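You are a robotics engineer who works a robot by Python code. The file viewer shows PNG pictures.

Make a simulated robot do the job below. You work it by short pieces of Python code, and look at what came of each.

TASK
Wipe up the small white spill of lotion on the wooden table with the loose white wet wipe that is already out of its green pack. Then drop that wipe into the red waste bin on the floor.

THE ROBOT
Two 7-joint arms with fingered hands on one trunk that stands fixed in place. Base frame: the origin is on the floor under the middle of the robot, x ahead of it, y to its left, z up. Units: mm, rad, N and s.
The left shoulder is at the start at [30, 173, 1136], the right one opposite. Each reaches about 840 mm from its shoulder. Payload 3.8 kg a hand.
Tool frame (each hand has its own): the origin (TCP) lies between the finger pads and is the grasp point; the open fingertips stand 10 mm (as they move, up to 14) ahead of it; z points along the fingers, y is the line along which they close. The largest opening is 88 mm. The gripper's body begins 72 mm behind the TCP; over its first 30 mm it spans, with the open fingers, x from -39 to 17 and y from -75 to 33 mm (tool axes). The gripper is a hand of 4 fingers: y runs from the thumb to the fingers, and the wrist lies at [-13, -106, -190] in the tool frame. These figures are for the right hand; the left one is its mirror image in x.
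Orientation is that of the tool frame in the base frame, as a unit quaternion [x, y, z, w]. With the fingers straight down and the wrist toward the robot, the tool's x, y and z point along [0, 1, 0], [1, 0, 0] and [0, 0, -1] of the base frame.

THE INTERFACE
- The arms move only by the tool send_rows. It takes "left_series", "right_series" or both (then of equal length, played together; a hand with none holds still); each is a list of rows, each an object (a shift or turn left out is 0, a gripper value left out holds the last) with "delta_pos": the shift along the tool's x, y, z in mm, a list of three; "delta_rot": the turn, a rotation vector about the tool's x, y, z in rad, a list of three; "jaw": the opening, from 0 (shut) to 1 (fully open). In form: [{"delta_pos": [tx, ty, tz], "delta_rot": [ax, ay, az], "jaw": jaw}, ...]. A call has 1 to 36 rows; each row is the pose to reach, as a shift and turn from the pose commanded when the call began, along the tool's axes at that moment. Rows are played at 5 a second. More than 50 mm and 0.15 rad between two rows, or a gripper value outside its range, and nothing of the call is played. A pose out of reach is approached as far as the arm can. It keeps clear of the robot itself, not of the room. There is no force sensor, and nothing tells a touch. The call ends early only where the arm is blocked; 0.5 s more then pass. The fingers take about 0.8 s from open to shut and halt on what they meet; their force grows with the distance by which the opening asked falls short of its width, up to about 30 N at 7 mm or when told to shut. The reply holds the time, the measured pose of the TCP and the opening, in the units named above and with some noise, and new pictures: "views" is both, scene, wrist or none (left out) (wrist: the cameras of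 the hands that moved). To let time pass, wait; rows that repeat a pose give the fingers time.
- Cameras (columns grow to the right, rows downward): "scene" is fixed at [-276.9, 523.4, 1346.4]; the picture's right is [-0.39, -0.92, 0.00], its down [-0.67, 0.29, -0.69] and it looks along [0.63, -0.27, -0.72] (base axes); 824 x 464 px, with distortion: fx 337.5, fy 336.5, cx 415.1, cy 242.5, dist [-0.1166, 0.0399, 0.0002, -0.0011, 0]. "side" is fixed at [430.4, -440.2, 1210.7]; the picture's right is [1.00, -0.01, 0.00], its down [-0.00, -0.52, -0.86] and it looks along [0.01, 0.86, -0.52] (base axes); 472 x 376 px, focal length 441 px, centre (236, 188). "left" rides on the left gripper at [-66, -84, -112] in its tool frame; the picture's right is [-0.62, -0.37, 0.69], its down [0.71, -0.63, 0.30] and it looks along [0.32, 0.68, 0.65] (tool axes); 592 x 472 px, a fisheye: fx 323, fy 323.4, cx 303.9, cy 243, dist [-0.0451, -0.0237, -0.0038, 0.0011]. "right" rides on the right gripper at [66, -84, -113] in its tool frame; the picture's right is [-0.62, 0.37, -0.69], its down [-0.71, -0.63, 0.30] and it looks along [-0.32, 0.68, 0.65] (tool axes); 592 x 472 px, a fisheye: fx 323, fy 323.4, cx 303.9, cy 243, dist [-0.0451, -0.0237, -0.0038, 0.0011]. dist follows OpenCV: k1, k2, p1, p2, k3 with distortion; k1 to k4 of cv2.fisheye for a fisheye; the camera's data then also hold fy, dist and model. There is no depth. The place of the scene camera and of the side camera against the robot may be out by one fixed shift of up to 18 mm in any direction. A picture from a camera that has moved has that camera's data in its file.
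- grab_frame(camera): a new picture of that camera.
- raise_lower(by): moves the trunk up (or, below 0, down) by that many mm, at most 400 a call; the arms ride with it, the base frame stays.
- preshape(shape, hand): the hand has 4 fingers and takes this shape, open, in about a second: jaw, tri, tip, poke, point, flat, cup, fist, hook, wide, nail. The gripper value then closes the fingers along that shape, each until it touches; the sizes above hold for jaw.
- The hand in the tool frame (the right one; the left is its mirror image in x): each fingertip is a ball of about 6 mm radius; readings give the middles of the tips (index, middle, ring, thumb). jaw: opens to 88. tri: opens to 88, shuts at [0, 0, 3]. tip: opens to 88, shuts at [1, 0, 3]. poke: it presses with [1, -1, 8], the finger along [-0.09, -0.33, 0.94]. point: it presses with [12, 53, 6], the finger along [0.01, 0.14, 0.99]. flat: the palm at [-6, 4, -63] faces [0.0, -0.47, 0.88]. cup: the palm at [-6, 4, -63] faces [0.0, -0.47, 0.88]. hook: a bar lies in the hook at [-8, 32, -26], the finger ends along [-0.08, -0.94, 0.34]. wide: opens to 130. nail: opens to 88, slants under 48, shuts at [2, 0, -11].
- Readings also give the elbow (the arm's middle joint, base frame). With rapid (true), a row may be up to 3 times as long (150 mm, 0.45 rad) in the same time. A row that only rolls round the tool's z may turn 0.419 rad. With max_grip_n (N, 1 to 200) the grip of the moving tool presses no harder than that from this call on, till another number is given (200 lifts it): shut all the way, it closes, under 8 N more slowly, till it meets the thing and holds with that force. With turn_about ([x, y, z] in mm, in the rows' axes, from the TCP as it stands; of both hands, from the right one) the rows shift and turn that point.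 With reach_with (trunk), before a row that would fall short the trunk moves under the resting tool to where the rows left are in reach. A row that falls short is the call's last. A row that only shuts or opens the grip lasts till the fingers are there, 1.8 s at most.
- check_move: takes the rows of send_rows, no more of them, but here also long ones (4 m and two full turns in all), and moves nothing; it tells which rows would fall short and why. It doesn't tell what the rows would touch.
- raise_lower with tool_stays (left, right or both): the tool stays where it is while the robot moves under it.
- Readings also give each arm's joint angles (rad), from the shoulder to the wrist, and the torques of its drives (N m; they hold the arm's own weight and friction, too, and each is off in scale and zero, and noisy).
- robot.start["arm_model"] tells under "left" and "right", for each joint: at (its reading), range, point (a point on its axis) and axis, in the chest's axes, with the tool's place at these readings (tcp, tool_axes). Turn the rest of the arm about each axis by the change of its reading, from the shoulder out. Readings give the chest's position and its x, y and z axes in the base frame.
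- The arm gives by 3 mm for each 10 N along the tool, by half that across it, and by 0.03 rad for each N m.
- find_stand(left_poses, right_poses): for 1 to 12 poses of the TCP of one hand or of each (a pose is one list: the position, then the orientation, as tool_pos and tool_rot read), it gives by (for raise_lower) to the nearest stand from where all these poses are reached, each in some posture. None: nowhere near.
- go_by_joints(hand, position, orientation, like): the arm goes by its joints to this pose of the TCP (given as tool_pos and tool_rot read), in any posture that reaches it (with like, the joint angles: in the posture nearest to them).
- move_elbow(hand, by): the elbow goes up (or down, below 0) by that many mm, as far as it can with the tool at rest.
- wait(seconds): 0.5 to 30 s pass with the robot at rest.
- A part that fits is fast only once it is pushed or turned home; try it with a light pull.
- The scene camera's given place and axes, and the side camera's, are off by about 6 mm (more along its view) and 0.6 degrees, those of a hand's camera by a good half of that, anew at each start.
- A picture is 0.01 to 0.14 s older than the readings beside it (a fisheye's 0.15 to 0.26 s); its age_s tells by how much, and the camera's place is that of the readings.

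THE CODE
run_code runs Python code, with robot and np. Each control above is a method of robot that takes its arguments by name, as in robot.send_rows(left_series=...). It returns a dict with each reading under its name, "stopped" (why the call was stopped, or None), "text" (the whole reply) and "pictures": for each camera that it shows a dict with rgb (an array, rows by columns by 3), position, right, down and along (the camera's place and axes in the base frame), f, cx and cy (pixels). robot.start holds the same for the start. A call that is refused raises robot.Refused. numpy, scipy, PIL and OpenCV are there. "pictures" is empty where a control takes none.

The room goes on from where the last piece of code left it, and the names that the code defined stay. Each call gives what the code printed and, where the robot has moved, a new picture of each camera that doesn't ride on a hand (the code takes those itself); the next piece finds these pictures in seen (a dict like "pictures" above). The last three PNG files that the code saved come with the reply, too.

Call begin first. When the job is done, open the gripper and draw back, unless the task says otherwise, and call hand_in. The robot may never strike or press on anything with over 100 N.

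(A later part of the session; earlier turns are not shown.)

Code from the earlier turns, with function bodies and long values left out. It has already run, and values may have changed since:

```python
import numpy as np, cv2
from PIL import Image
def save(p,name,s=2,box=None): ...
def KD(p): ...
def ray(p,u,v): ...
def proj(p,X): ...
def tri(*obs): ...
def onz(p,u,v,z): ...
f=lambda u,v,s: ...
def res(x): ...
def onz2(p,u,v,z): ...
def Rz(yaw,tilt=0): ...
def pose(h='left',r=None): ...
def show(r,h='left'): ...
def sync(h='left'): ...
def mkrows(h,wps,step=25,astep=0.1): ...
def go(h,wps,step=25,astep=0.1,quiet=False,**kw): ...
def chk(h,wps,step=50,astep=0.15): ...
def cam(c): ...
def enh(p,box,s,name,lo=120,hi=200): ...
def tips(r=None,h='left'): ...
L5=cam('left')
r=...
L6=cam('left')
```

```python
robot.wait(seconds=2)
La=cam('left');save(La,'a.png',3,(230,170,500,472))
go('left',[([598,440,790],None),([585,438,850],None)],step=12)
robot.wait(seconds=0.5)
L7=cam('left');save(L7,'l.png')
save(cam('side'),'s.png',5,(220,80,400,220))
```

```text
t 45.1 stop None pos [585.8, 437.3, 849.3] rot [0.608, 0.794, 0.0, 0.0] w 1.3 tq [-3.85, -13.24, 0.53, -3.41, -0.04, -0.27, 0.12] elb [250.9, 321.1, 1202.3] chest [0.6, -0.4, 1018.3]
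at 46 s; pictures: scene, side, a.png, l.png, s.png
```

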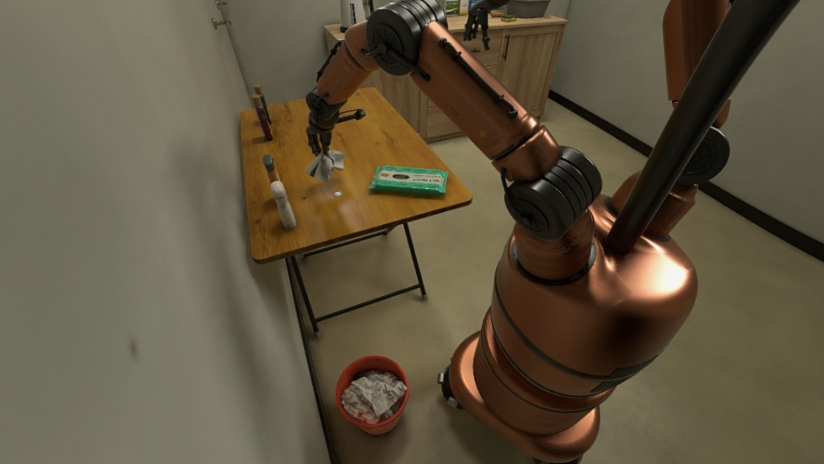

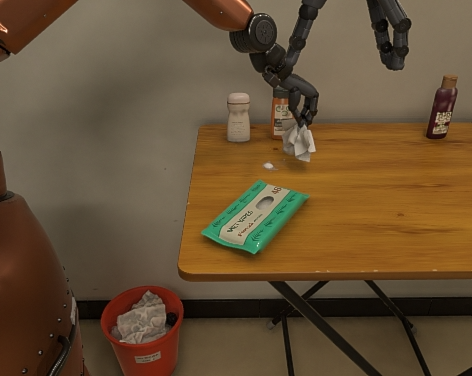

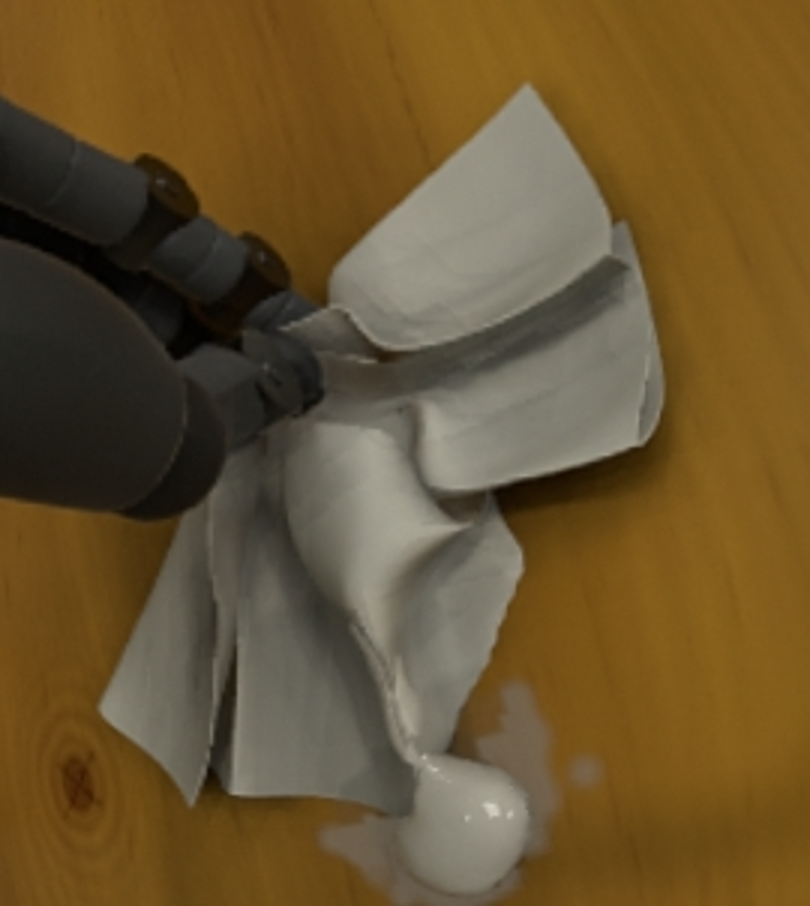

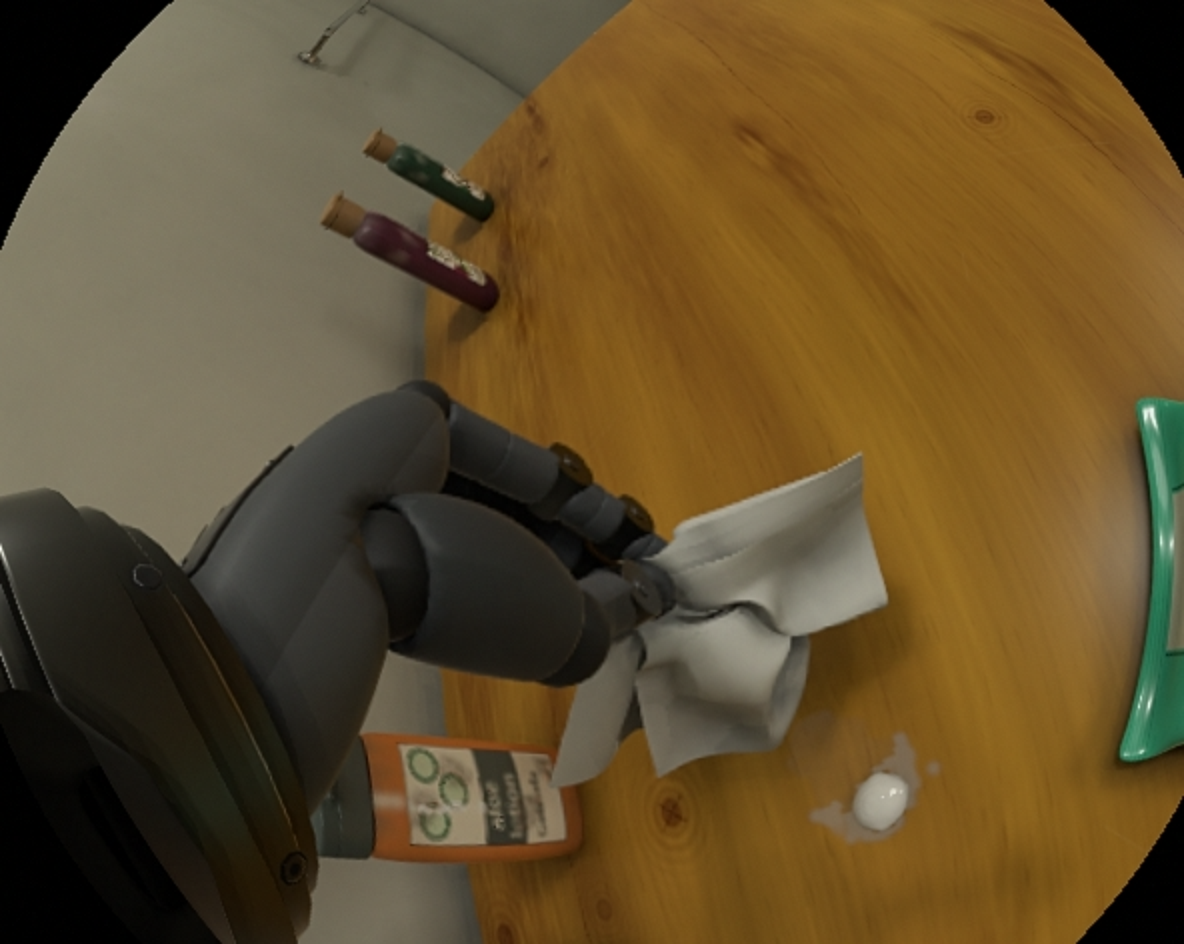

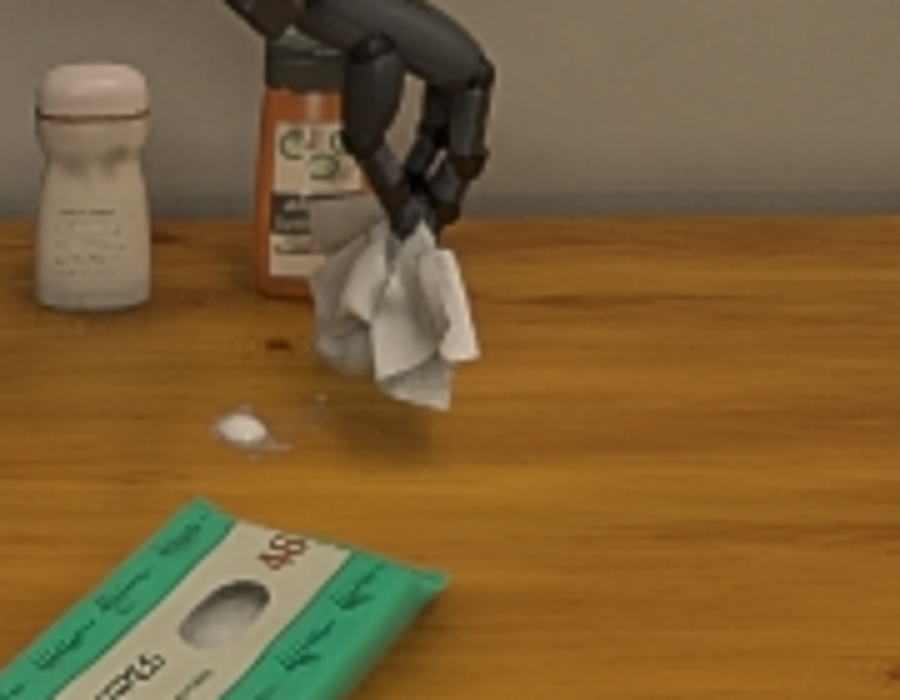

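```python
print([onz(L7,*f(*a,2),750) for a in [(880,803),(900,735),(933,768),(810,817),(860,842)]])
go('left',[([530,428,850],None),([528,428,800],None)],step=15)
go('left',[([536,430,763],None)],step=7)
robot.wait(seconds=1.5)
save(cam('left'),'a.png')
c0=np.array([536,430.])
wp=[]
for k in range(1,25):
    a=2*np.pi*k/12; rad=min(14,2*k)
    wp.append(([c0[0]+rad*np.cos(a),c0[1]+rad*np.sin(a),761.5],None))
r=go('left',wp,step=20); print(r['left_fingertips'])
save(cam('left'),'b.png')
go('left',[([575,436,762],None),([590,438,790],None),([590,438,850],None)],step=10)
robot.wait(seconds=0.5)
L8=cam('left');save(L8,'l.png')
```

```text
[array([523. , 431.9, 750. ]), array([543.1, 417.8, 750. ]), array([527.2, 410.3, 750. ]), array([527.4, 459. , 750. ]), array([511.8, 442.9, 750. ])]
t 48.0 stop None pos [529.9, 427.9, 799.4] rot [0.608, 0.794, 0.0, 0.0] w 1.3 tq [-3.47, -12.63, 1.67, -2.62, -0.06, -0.35, 0.12] elb [225.7, 348.0, 1209.1] chest [0.5, -0.4, 1018.3]
t 49.8 stop None pos [537.4, 428.9, 761.6] rot [0.609, 0.793, -0.001, 0.0] w 1.3 tq [-3.49, -13.6, 2.15, -2.26, -0.11, -0.39, 0.11] elb [245.2, 356.9, 1178.3] chest [0.6, -0.4, 1018.3]
t 57.2 stop None pos [550.8, 428.9, 760.7] rot [0.608, 0.794, 0.0, 0.0] w 1.3 tq [-3.32, -12.06, 1.29, -2.04, -0.07, -0.28, 0.1] elb [253.7, 349.6, 1172.5] chest [0.2, -0.6, 1018.4]
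[[-4.8, 7.5, 3.8], [9.6, 4.9, 1.5], [22.8, 1.6, -0.4], [-0.2, 1.0, -1.2]]
t 60.8 stop None pos [589.9, 436.5, 849.4] rot [0.608, 0.794, 0.0, 0.0] w 1.3 tq [-4.24, -12.98, 0.63, -3.18, 0.03, -0.35, 0.14] elb [253.1, 322.0, 1201.7] chest [0.5, -0.4, 1018.3]
at 62 s; pictures: scene, side, a.png, b.png, l.png
```

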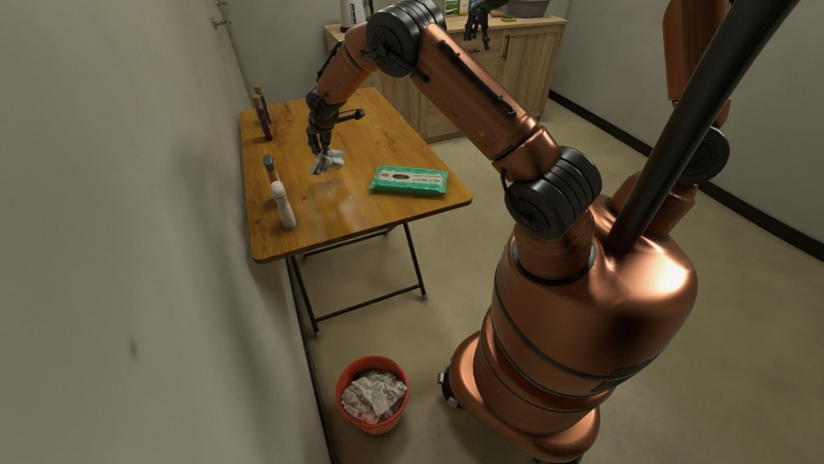

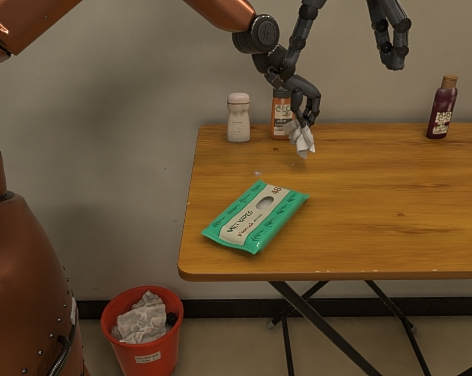

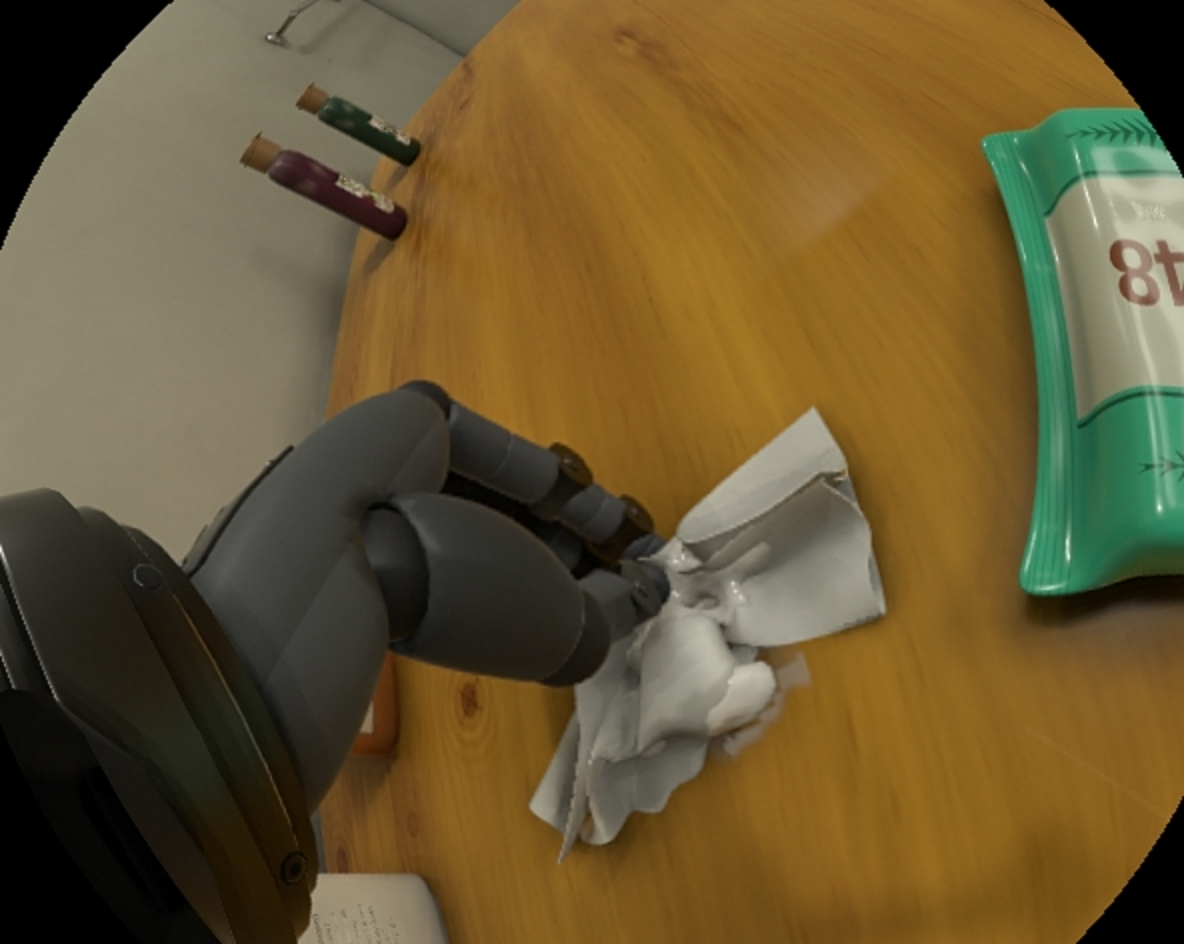

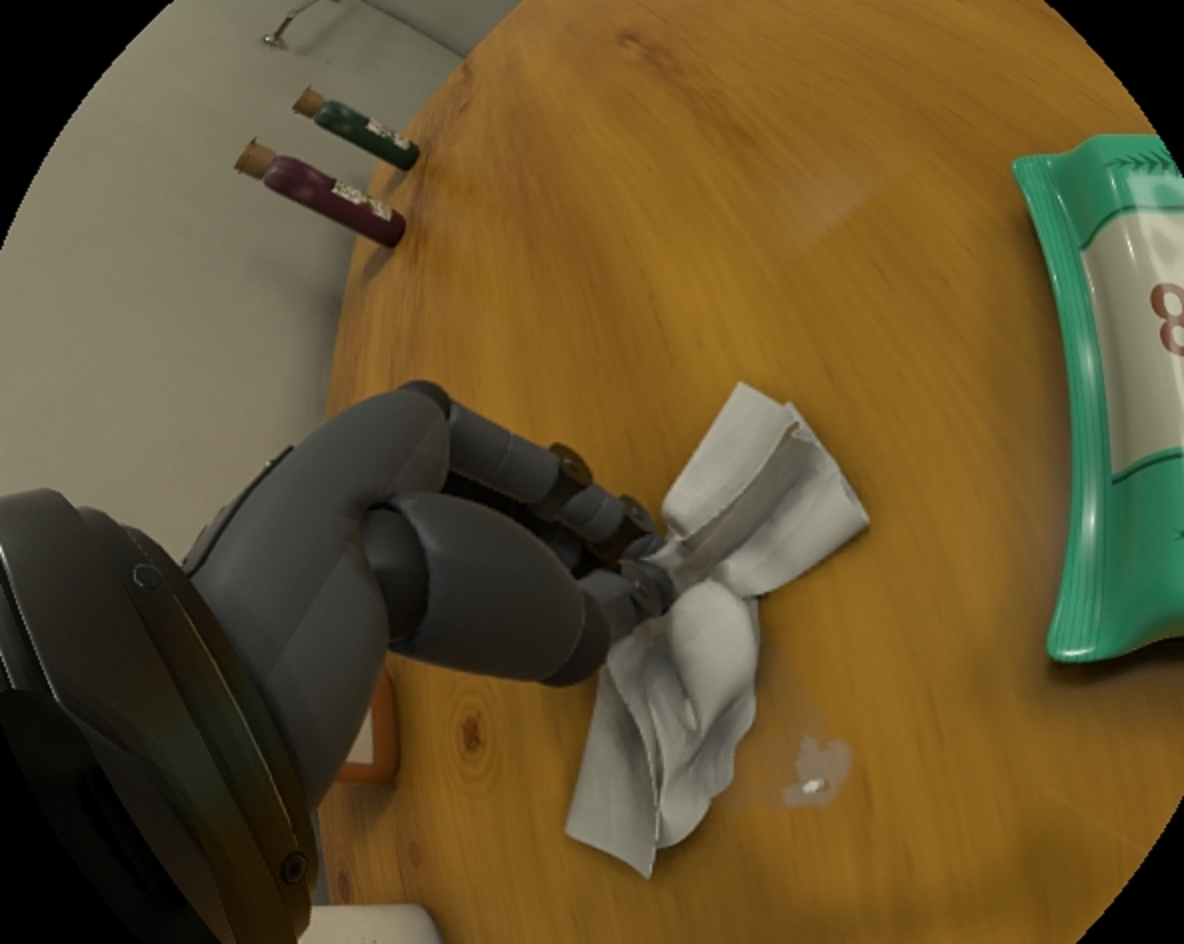

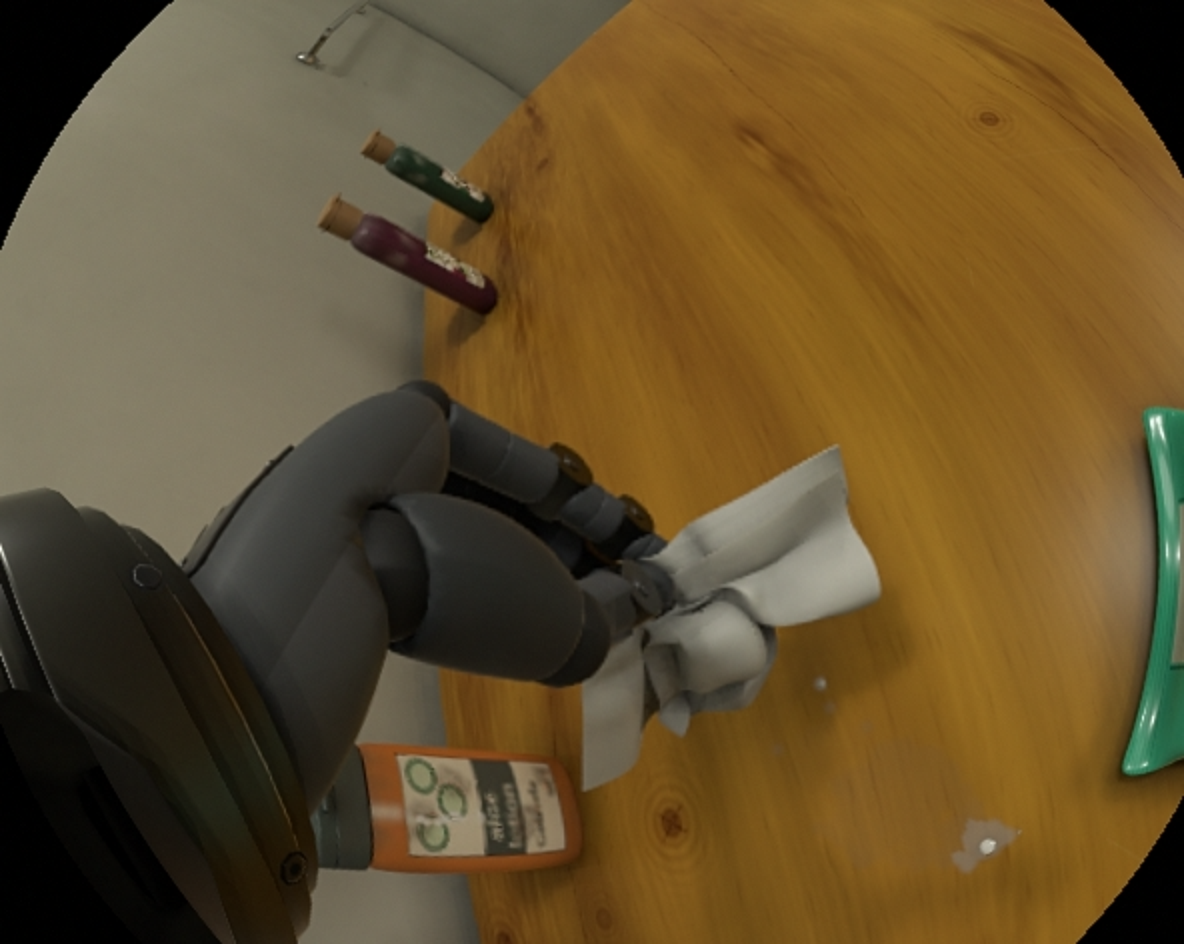

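```python
a1=onz(L8,*f(985,845,2),750);a2=onz(L8,*f(820,684,2),750);print(a1,a2)
go('left',[([a1[0],a1[1],850],Rz(np.radians(40))),([a1[0],a1[1],800],None)],step=15,astep=0.08)
go('left',[([a1[0]+3,a1[1]+3,762],None)],step=7)
def circ(c0,rad,z=761,turns=2,n=10):
    return [([c0[0]+min(rad,3*k)*np.cos(2*np.pi*k/n),c0[1]+min(rad,3*k)*np.sin(2*np.pi*k/n),z],None) for k in range(1,turns*n+1)]
r=go('left',circ(a1[:2]+[3,3],13),step=20); print(r['left_fingertips'])
save(cam('left'),'a.png')
r=go('left',[([a2[0],a2[1],761],None)],step=7)
r=go('left',circ(a2[:2]+[3,3],12,turns=1),step=20); print(r['left_fingertips'])
save(cam('left'),'b.png')
go('left',[([605,440,762],None),([610,440,790],None),([610,440,850],None)],step=10)
go('left',[([610,440,850],Rz(np.radians(15)))])
robot.wait(seconds=0.5)
L9=cam('left');save(L9,'l.png')
```

```text
[497.8 400.9 750. ] [577.7 440.5 750. ]
t 67.9 stop None pos [498.1, 399.6, 800.2] rot [0.421, 0.907, 0.0, -0.001] w 0.2 tq [-3.38, -9.37, -2.23, -2.35, -0.1, -0.44, 0.14] elb [266.6, 232.4, 1231.8] chest [0.4, -0.4, 1018.4]
t 69.6 stop None pos [499.8, 402.9, 759.9] rot [0.421, 0.907, -0.001, 0.0] w 0.2 tq [-3.08, -9.45, -2.13, -1.65, -0.03, -0.24, 0.13] elb [286.5, 248.8, 1204.7] chest [0.4, -0.5, 1018.4]
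t 74.0 stop None pos [514.5, 401.8, 760.4] rot [0.421, 0.907, 0.0, 0.001] w 0.2 tq [-3.06, -10.33, -2.17, -1.59, -0.1, -0.2, 0.06] elb [288.0, 245.5, 1200.1] chest [-0.5, -0.5, 1016.6]
[[-5.6, 8.2, 3.6], [8.2, 4.9, 1.6], [22.8, 1.6, -0.4], [0.0, 2.5, -1.0]]
t 77.2 stop None pos [577.8, 440.0, 760.4] rot [0.421, 0.907, 0.0, 0.001] w 0.2 tq [-3.74, -11.25, -2.84, -2.1, -0.03, -0.25, 0.12] elb [312.6, 250.9, 1153.5] chest [-0.6, -0.6, 1016.6]
t 79.6 stop None pos [594.8, 440.8, 759.8] rot [0.421, 0.907, 0.0, 0.001] w 0.2 tq [-3.52, -11.86, -3.2, -2.15, -0.18, -0.16, 0.06] elb [316.0, 246.7, 1141.1] chest [-0.5, -0.4, 1016.6]
[[-5.6, 8.2, 3.6], [8.2, 4.9, 1.6], [22.8, 1.6, -0.4], [0.0, 2.5, -1.0]]
t 82.3 stop None pos [611.8, 439.1, 849.4] rot [0.421, 0.907, -0.001, 0.0] w 0.2 tq [-4.7, -12.61, -4.15, -3.3, -0.03, -0.33, 0.16] elb [305.9, 227.1, 1180.8] chest [-0.3, -0.3, 1016.6]
t 83.9 stop None pos [610.6, 439.5, 849.0] rot [0.608, 0.794, -0.002, -0.001] w 0.2 tq [-4.04, -12.99, -0.01, -3.34, 0.12, -0.27, 0.08] elb [269.9, 311.1, 1187.5] chest [-0.3, -0.4, 1016.6]
at 85 s; pictures: scene, side, a.png, b.png, l.png
```

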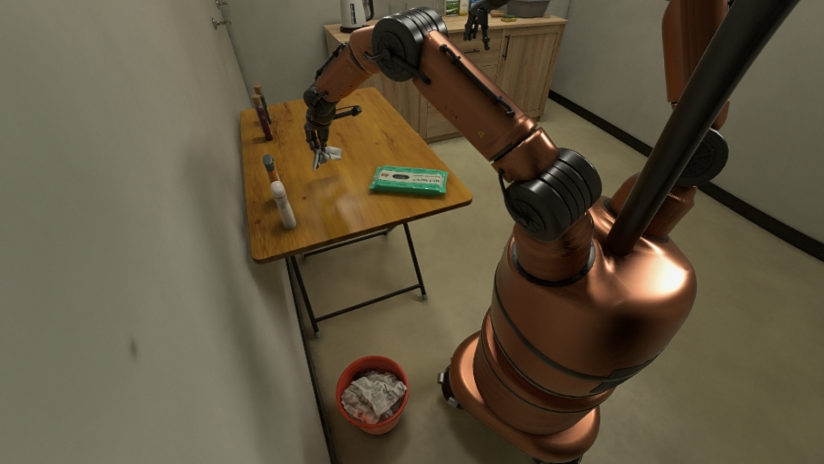

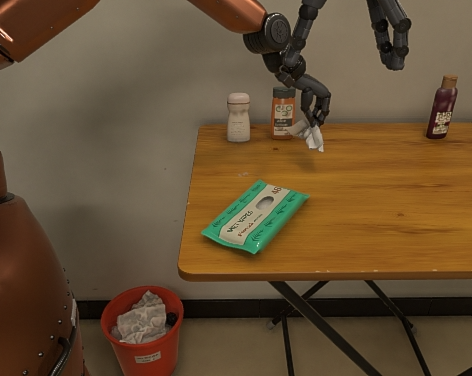

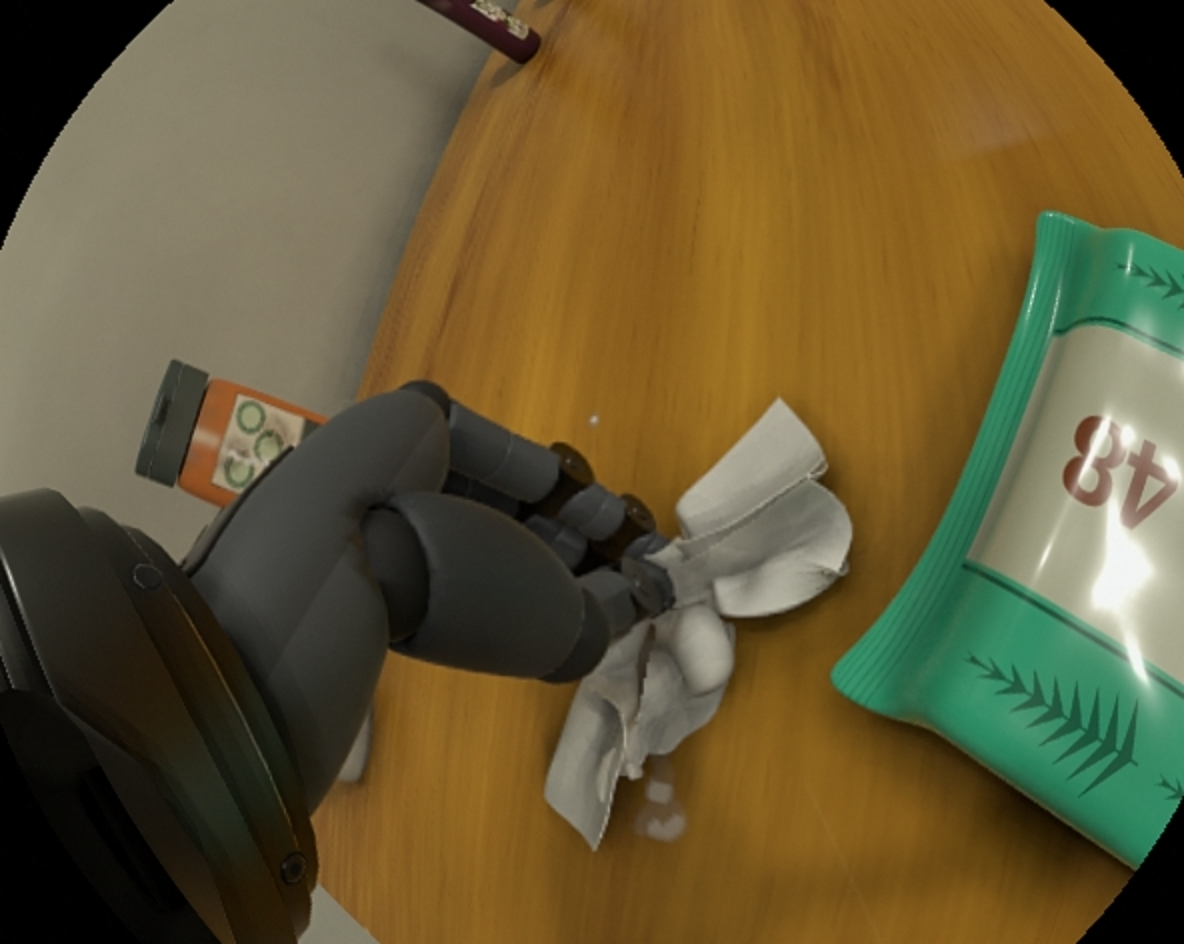

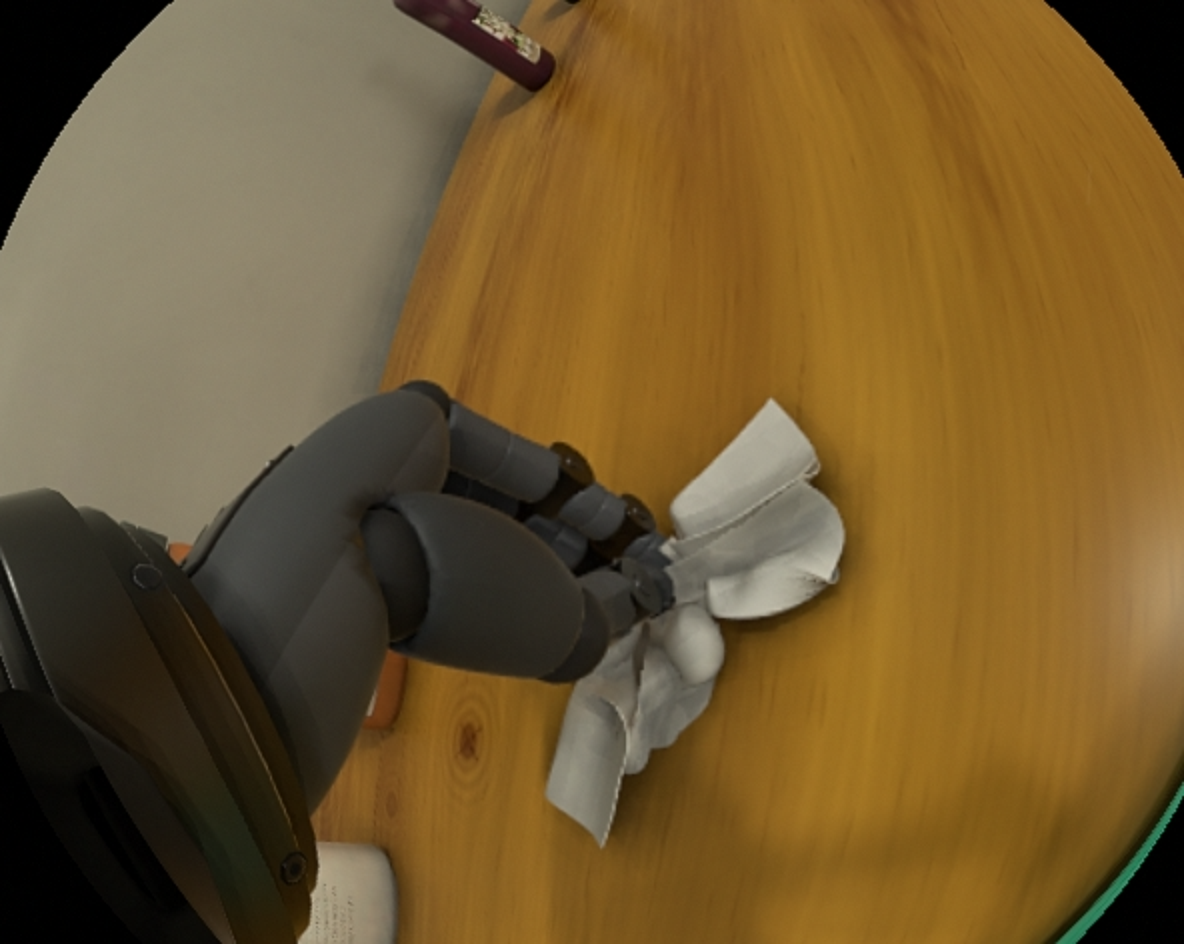

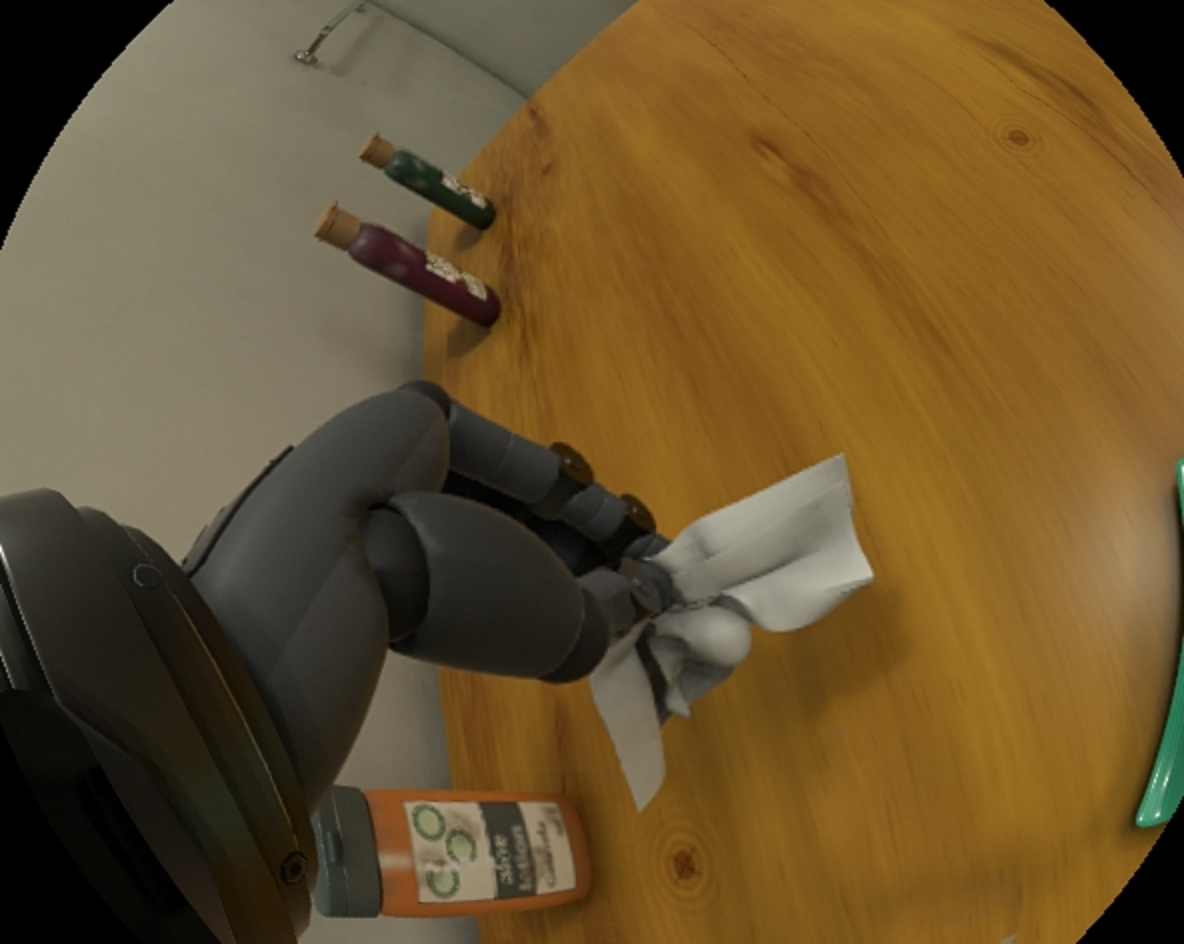

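```python
r=go('left',[([530,440,850],Rz(np.radians(15)))],step=15); print(r['left_fingertips'])
robot.wait(seconds=0.5)
L10=cam('left');save(L10,'l.png')
def ortho(p,name,x0=400,x1=660,y0=320,y1=540,s=4,z=750):
    xs=np.arange(x0,x1,1/s);ys=np.arange(y1,y0,-1/s)
    X,Y=np.meshgrid(xs,ys);uv=proj(p,np.stack([X.ravel(),Y.ravel(),np.full(X.size,z)],1)).reshape(*X.shape,2).astype(np.float32)
    im=cv2.remap(np.ascontiguousarray(p['rgb']),uv[...,0],uv[...,1],cv2.INTER_CUBIC)
    for x in range(x0,x1,20): cv2.putText(im,str(x),(int((x-x0)*s),14),0,0.45,(255,255,255));cv2.line(im,(int((x-x0)*s),0),(int((x-x0)*s),25),(255,255,255))
    for y in range(y0,y1,20): cv2.putText(im,str(y),(0,int((y1-y)*s)),0,0.45,(255,255,255));cv2.line(im,(0,int((y1-y)*s)),(40,int((y1-y)*s)),(255,255,255))
    Image.fromarray(im).save(name); return im
ortho(L10,'o.png')
save(cam('side'),'s.png',6,(200,100,380,220))
```

```text
t 86.3 stop None pos [529.9, 439.0, 849.3] rot [0.607, 0.794, -0.002, 0.001] w 0.2 tq [-3.69, -11.4, 0.93, -3.05, -0.05, -0.22, 0.11] elb [215.4, 329.4, 1231.7] chest [-0.4, -0.4, 1016.6]
[[-5.6, 8.2, 3.6], [8.5, 6.1, 3.0], [23.0, 1.0, 1.0], [0.0, 2.5, -1.0]]
at 87 s; pictures: scene, side, l.png, o.png, s.png
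```

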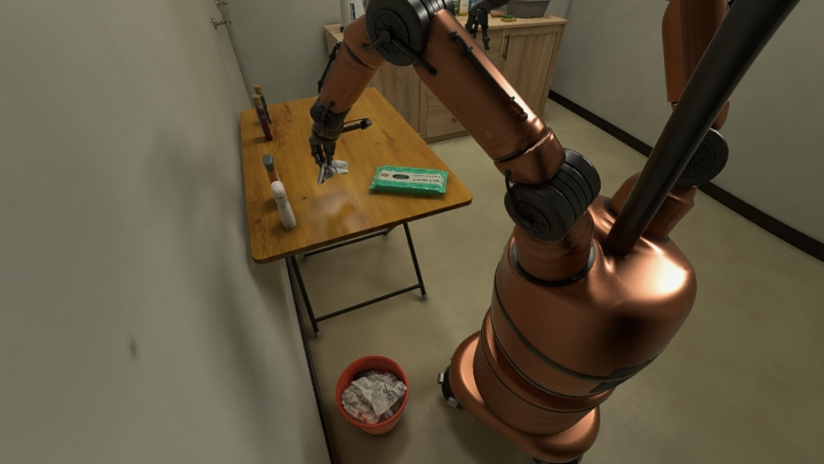

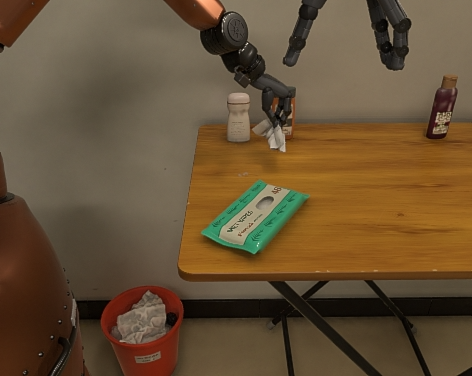

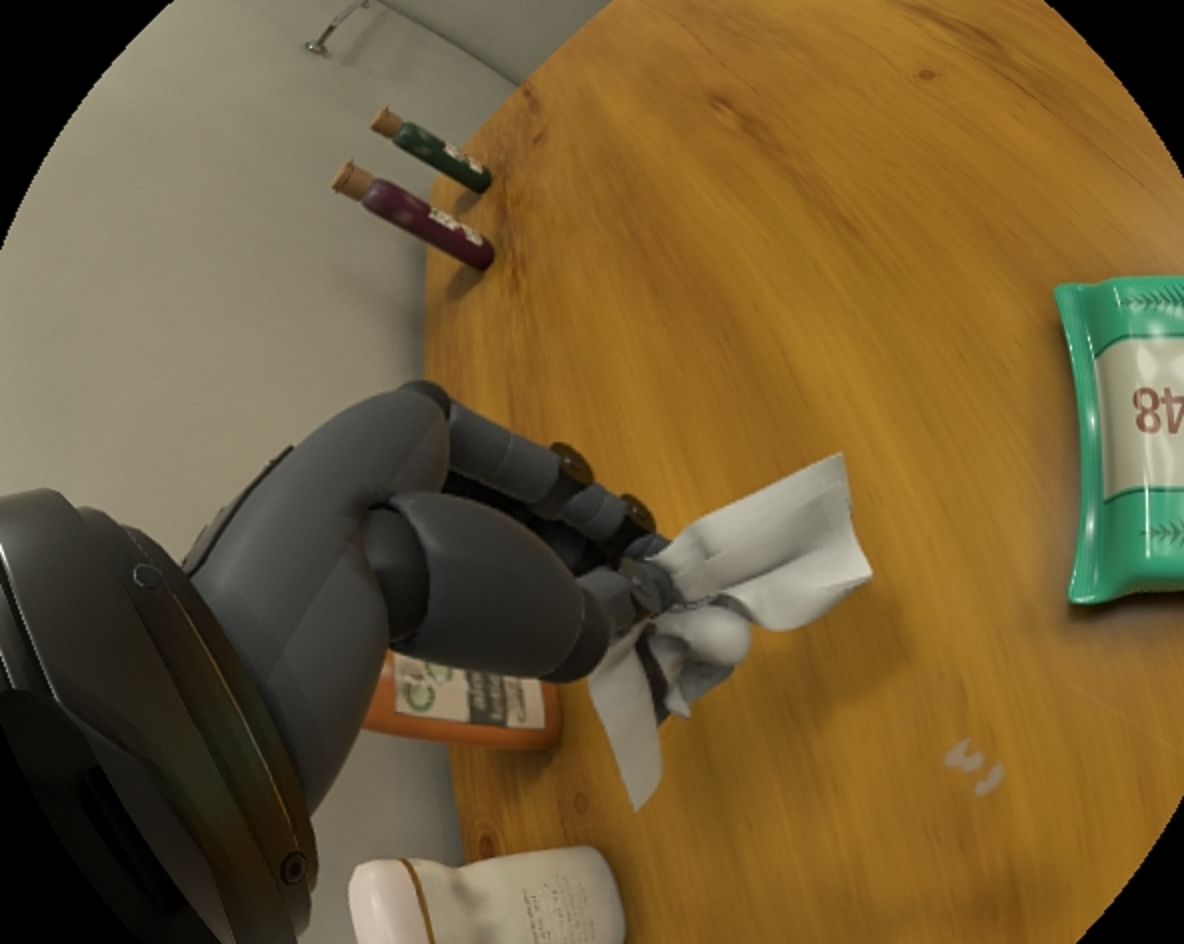

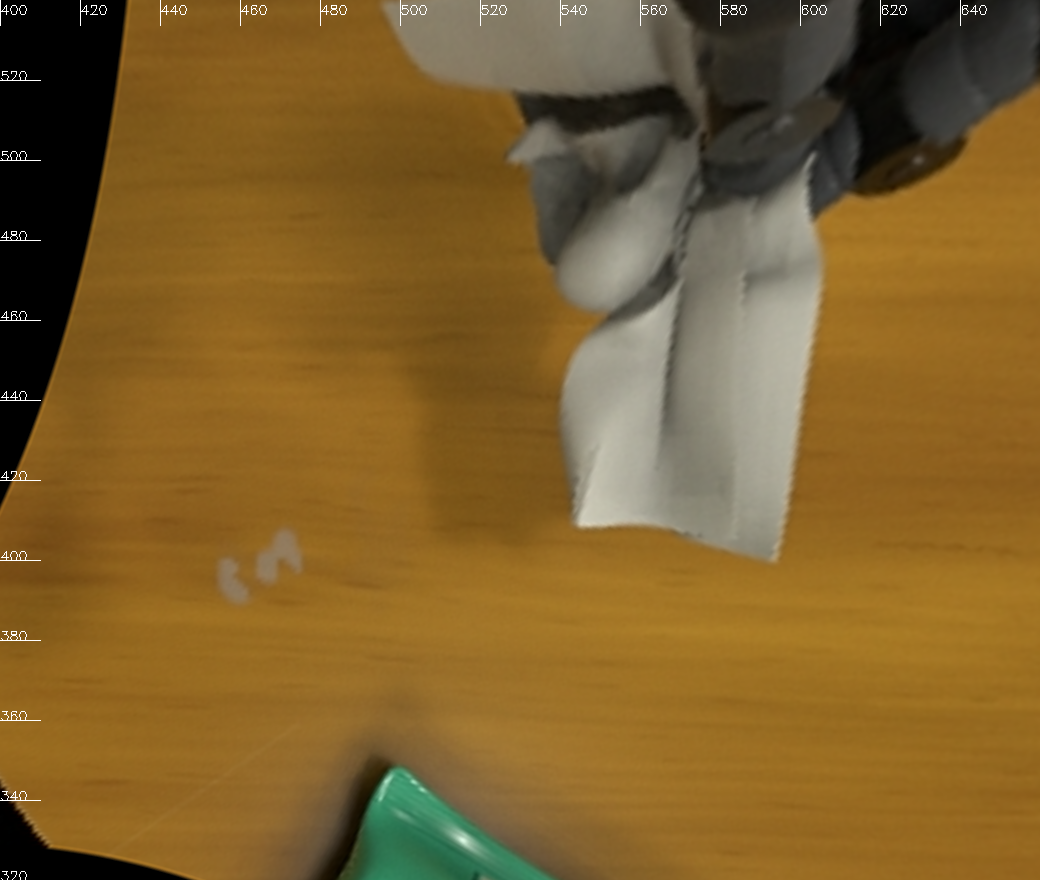

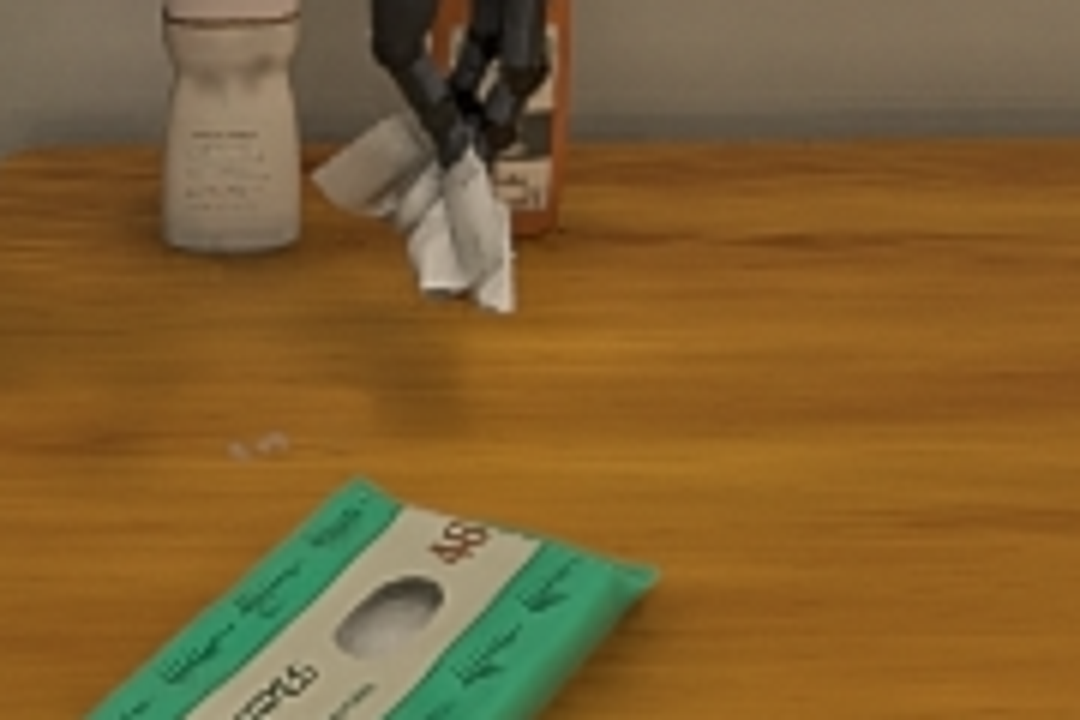

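```python
go('left',[([455,398,840],Rz(np.radians(50))),([455,398,800],None)],step=15,astep=0.08)
go('left',[([455,398,762],None)],step=7)
r=go('left',circ([463,400],13,z=761.3),step=20); print(r['left_fingertips'])
r=go('left',[([500,410,761.3],None),([550,432,761.3],None)],step=7); print(r['left_fingertips'])
go('left',[([556,434,790],None),([556,434,850],None)],step=10)
robot.wait(seconds=0.5)
La=cam('left');save(La,'a.png')
go('left',[([545,460,860],Rz(np.radians(15)))],astep=0.08)
robot.wait(seconds=0.5)
L11=cam('left');save(L11,'l.png');ortho(L11,'o.png',380,640);
```

```text
t 89.9 stop None pos [456.3, 397.5, 799.6] rot [0.343, 0.939, -0.001, -0.002] w 0.0 tq [-3.87, -9.03, -2.95, -1.54, 0.01, -0.36, 0.15] elb [258.0, 217.0, 1241.1] chest [-0.3, -0.3, 1016.6]
t 91.5 stop None pos [455.9, 397.1, 761.5] rot [0.343, 0.939, 0.0, -0.001] w 0.0 tq [-3.48, -9.04, -1.84, -1.41, -0.11, -0.26, 0.14] elb [274.8, 237.8, 1218.3] chest [-0.5, -0.5, 1016.6]
t 96.0 stop None pos [476.5, 398.8, 762.1] rot [0.343, 0.939, 0.0, 0.0] w 0.0 tq [-3.16, -8.91, -2.4, -1.65, 0.01, -0.18, 0.13] elb [281.3, 232.3, 1210.2] chest [0.2, -0.4, 1016.7]
[[-5.6, 8.2, 3.6], [7.7, 4.7, 2.2], [23.0, 1.0, 1.0], [0.0, 2.5, -1.0]]
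t 98.6 stop None pos [550.6, 431.4, 760.9] rot [0.343, 0.939, 0.001, -0.001] w 0.0 tq [-4.15, -10.97, -4.13, -1.65, 0.02, -0.18, 0.14] elb [320.7, 207.3, 1156.5] chest [0.3, -0.4, 1016.7]
[[-5.6, 8.2, 3.6], [7.7, 4.7, 2.2], [23.0, 1.0, 1.0], [0.0, 2.5, -1.0]]
t 101.0 stop None pos [556.8, 433.1, 848.7] rot [0.343, 0.939, 0.001, -0.001] w 0.0 tq [-4.3, -10.68, -5.7, -2.45, 0.04, -0.37, 0.11] elb [297.9, 175.7, 1197.4] chest [0.5, -0.1, 1016.6]
t 104.1 stop None pos [546.8, 460.0, 859.4] rot [0.61, 0.792, 0.001, 0.001] w 0.0 tq [-3.92, -12.69, 0.16, -2.99, -0.04, -0.2, 0.07] elb [227.3, 324.3, 1224.2] chest [0.6, -0.1, 1016.6]
at 105 s; pictures: scene, side, a.png, l.png, o.png
```

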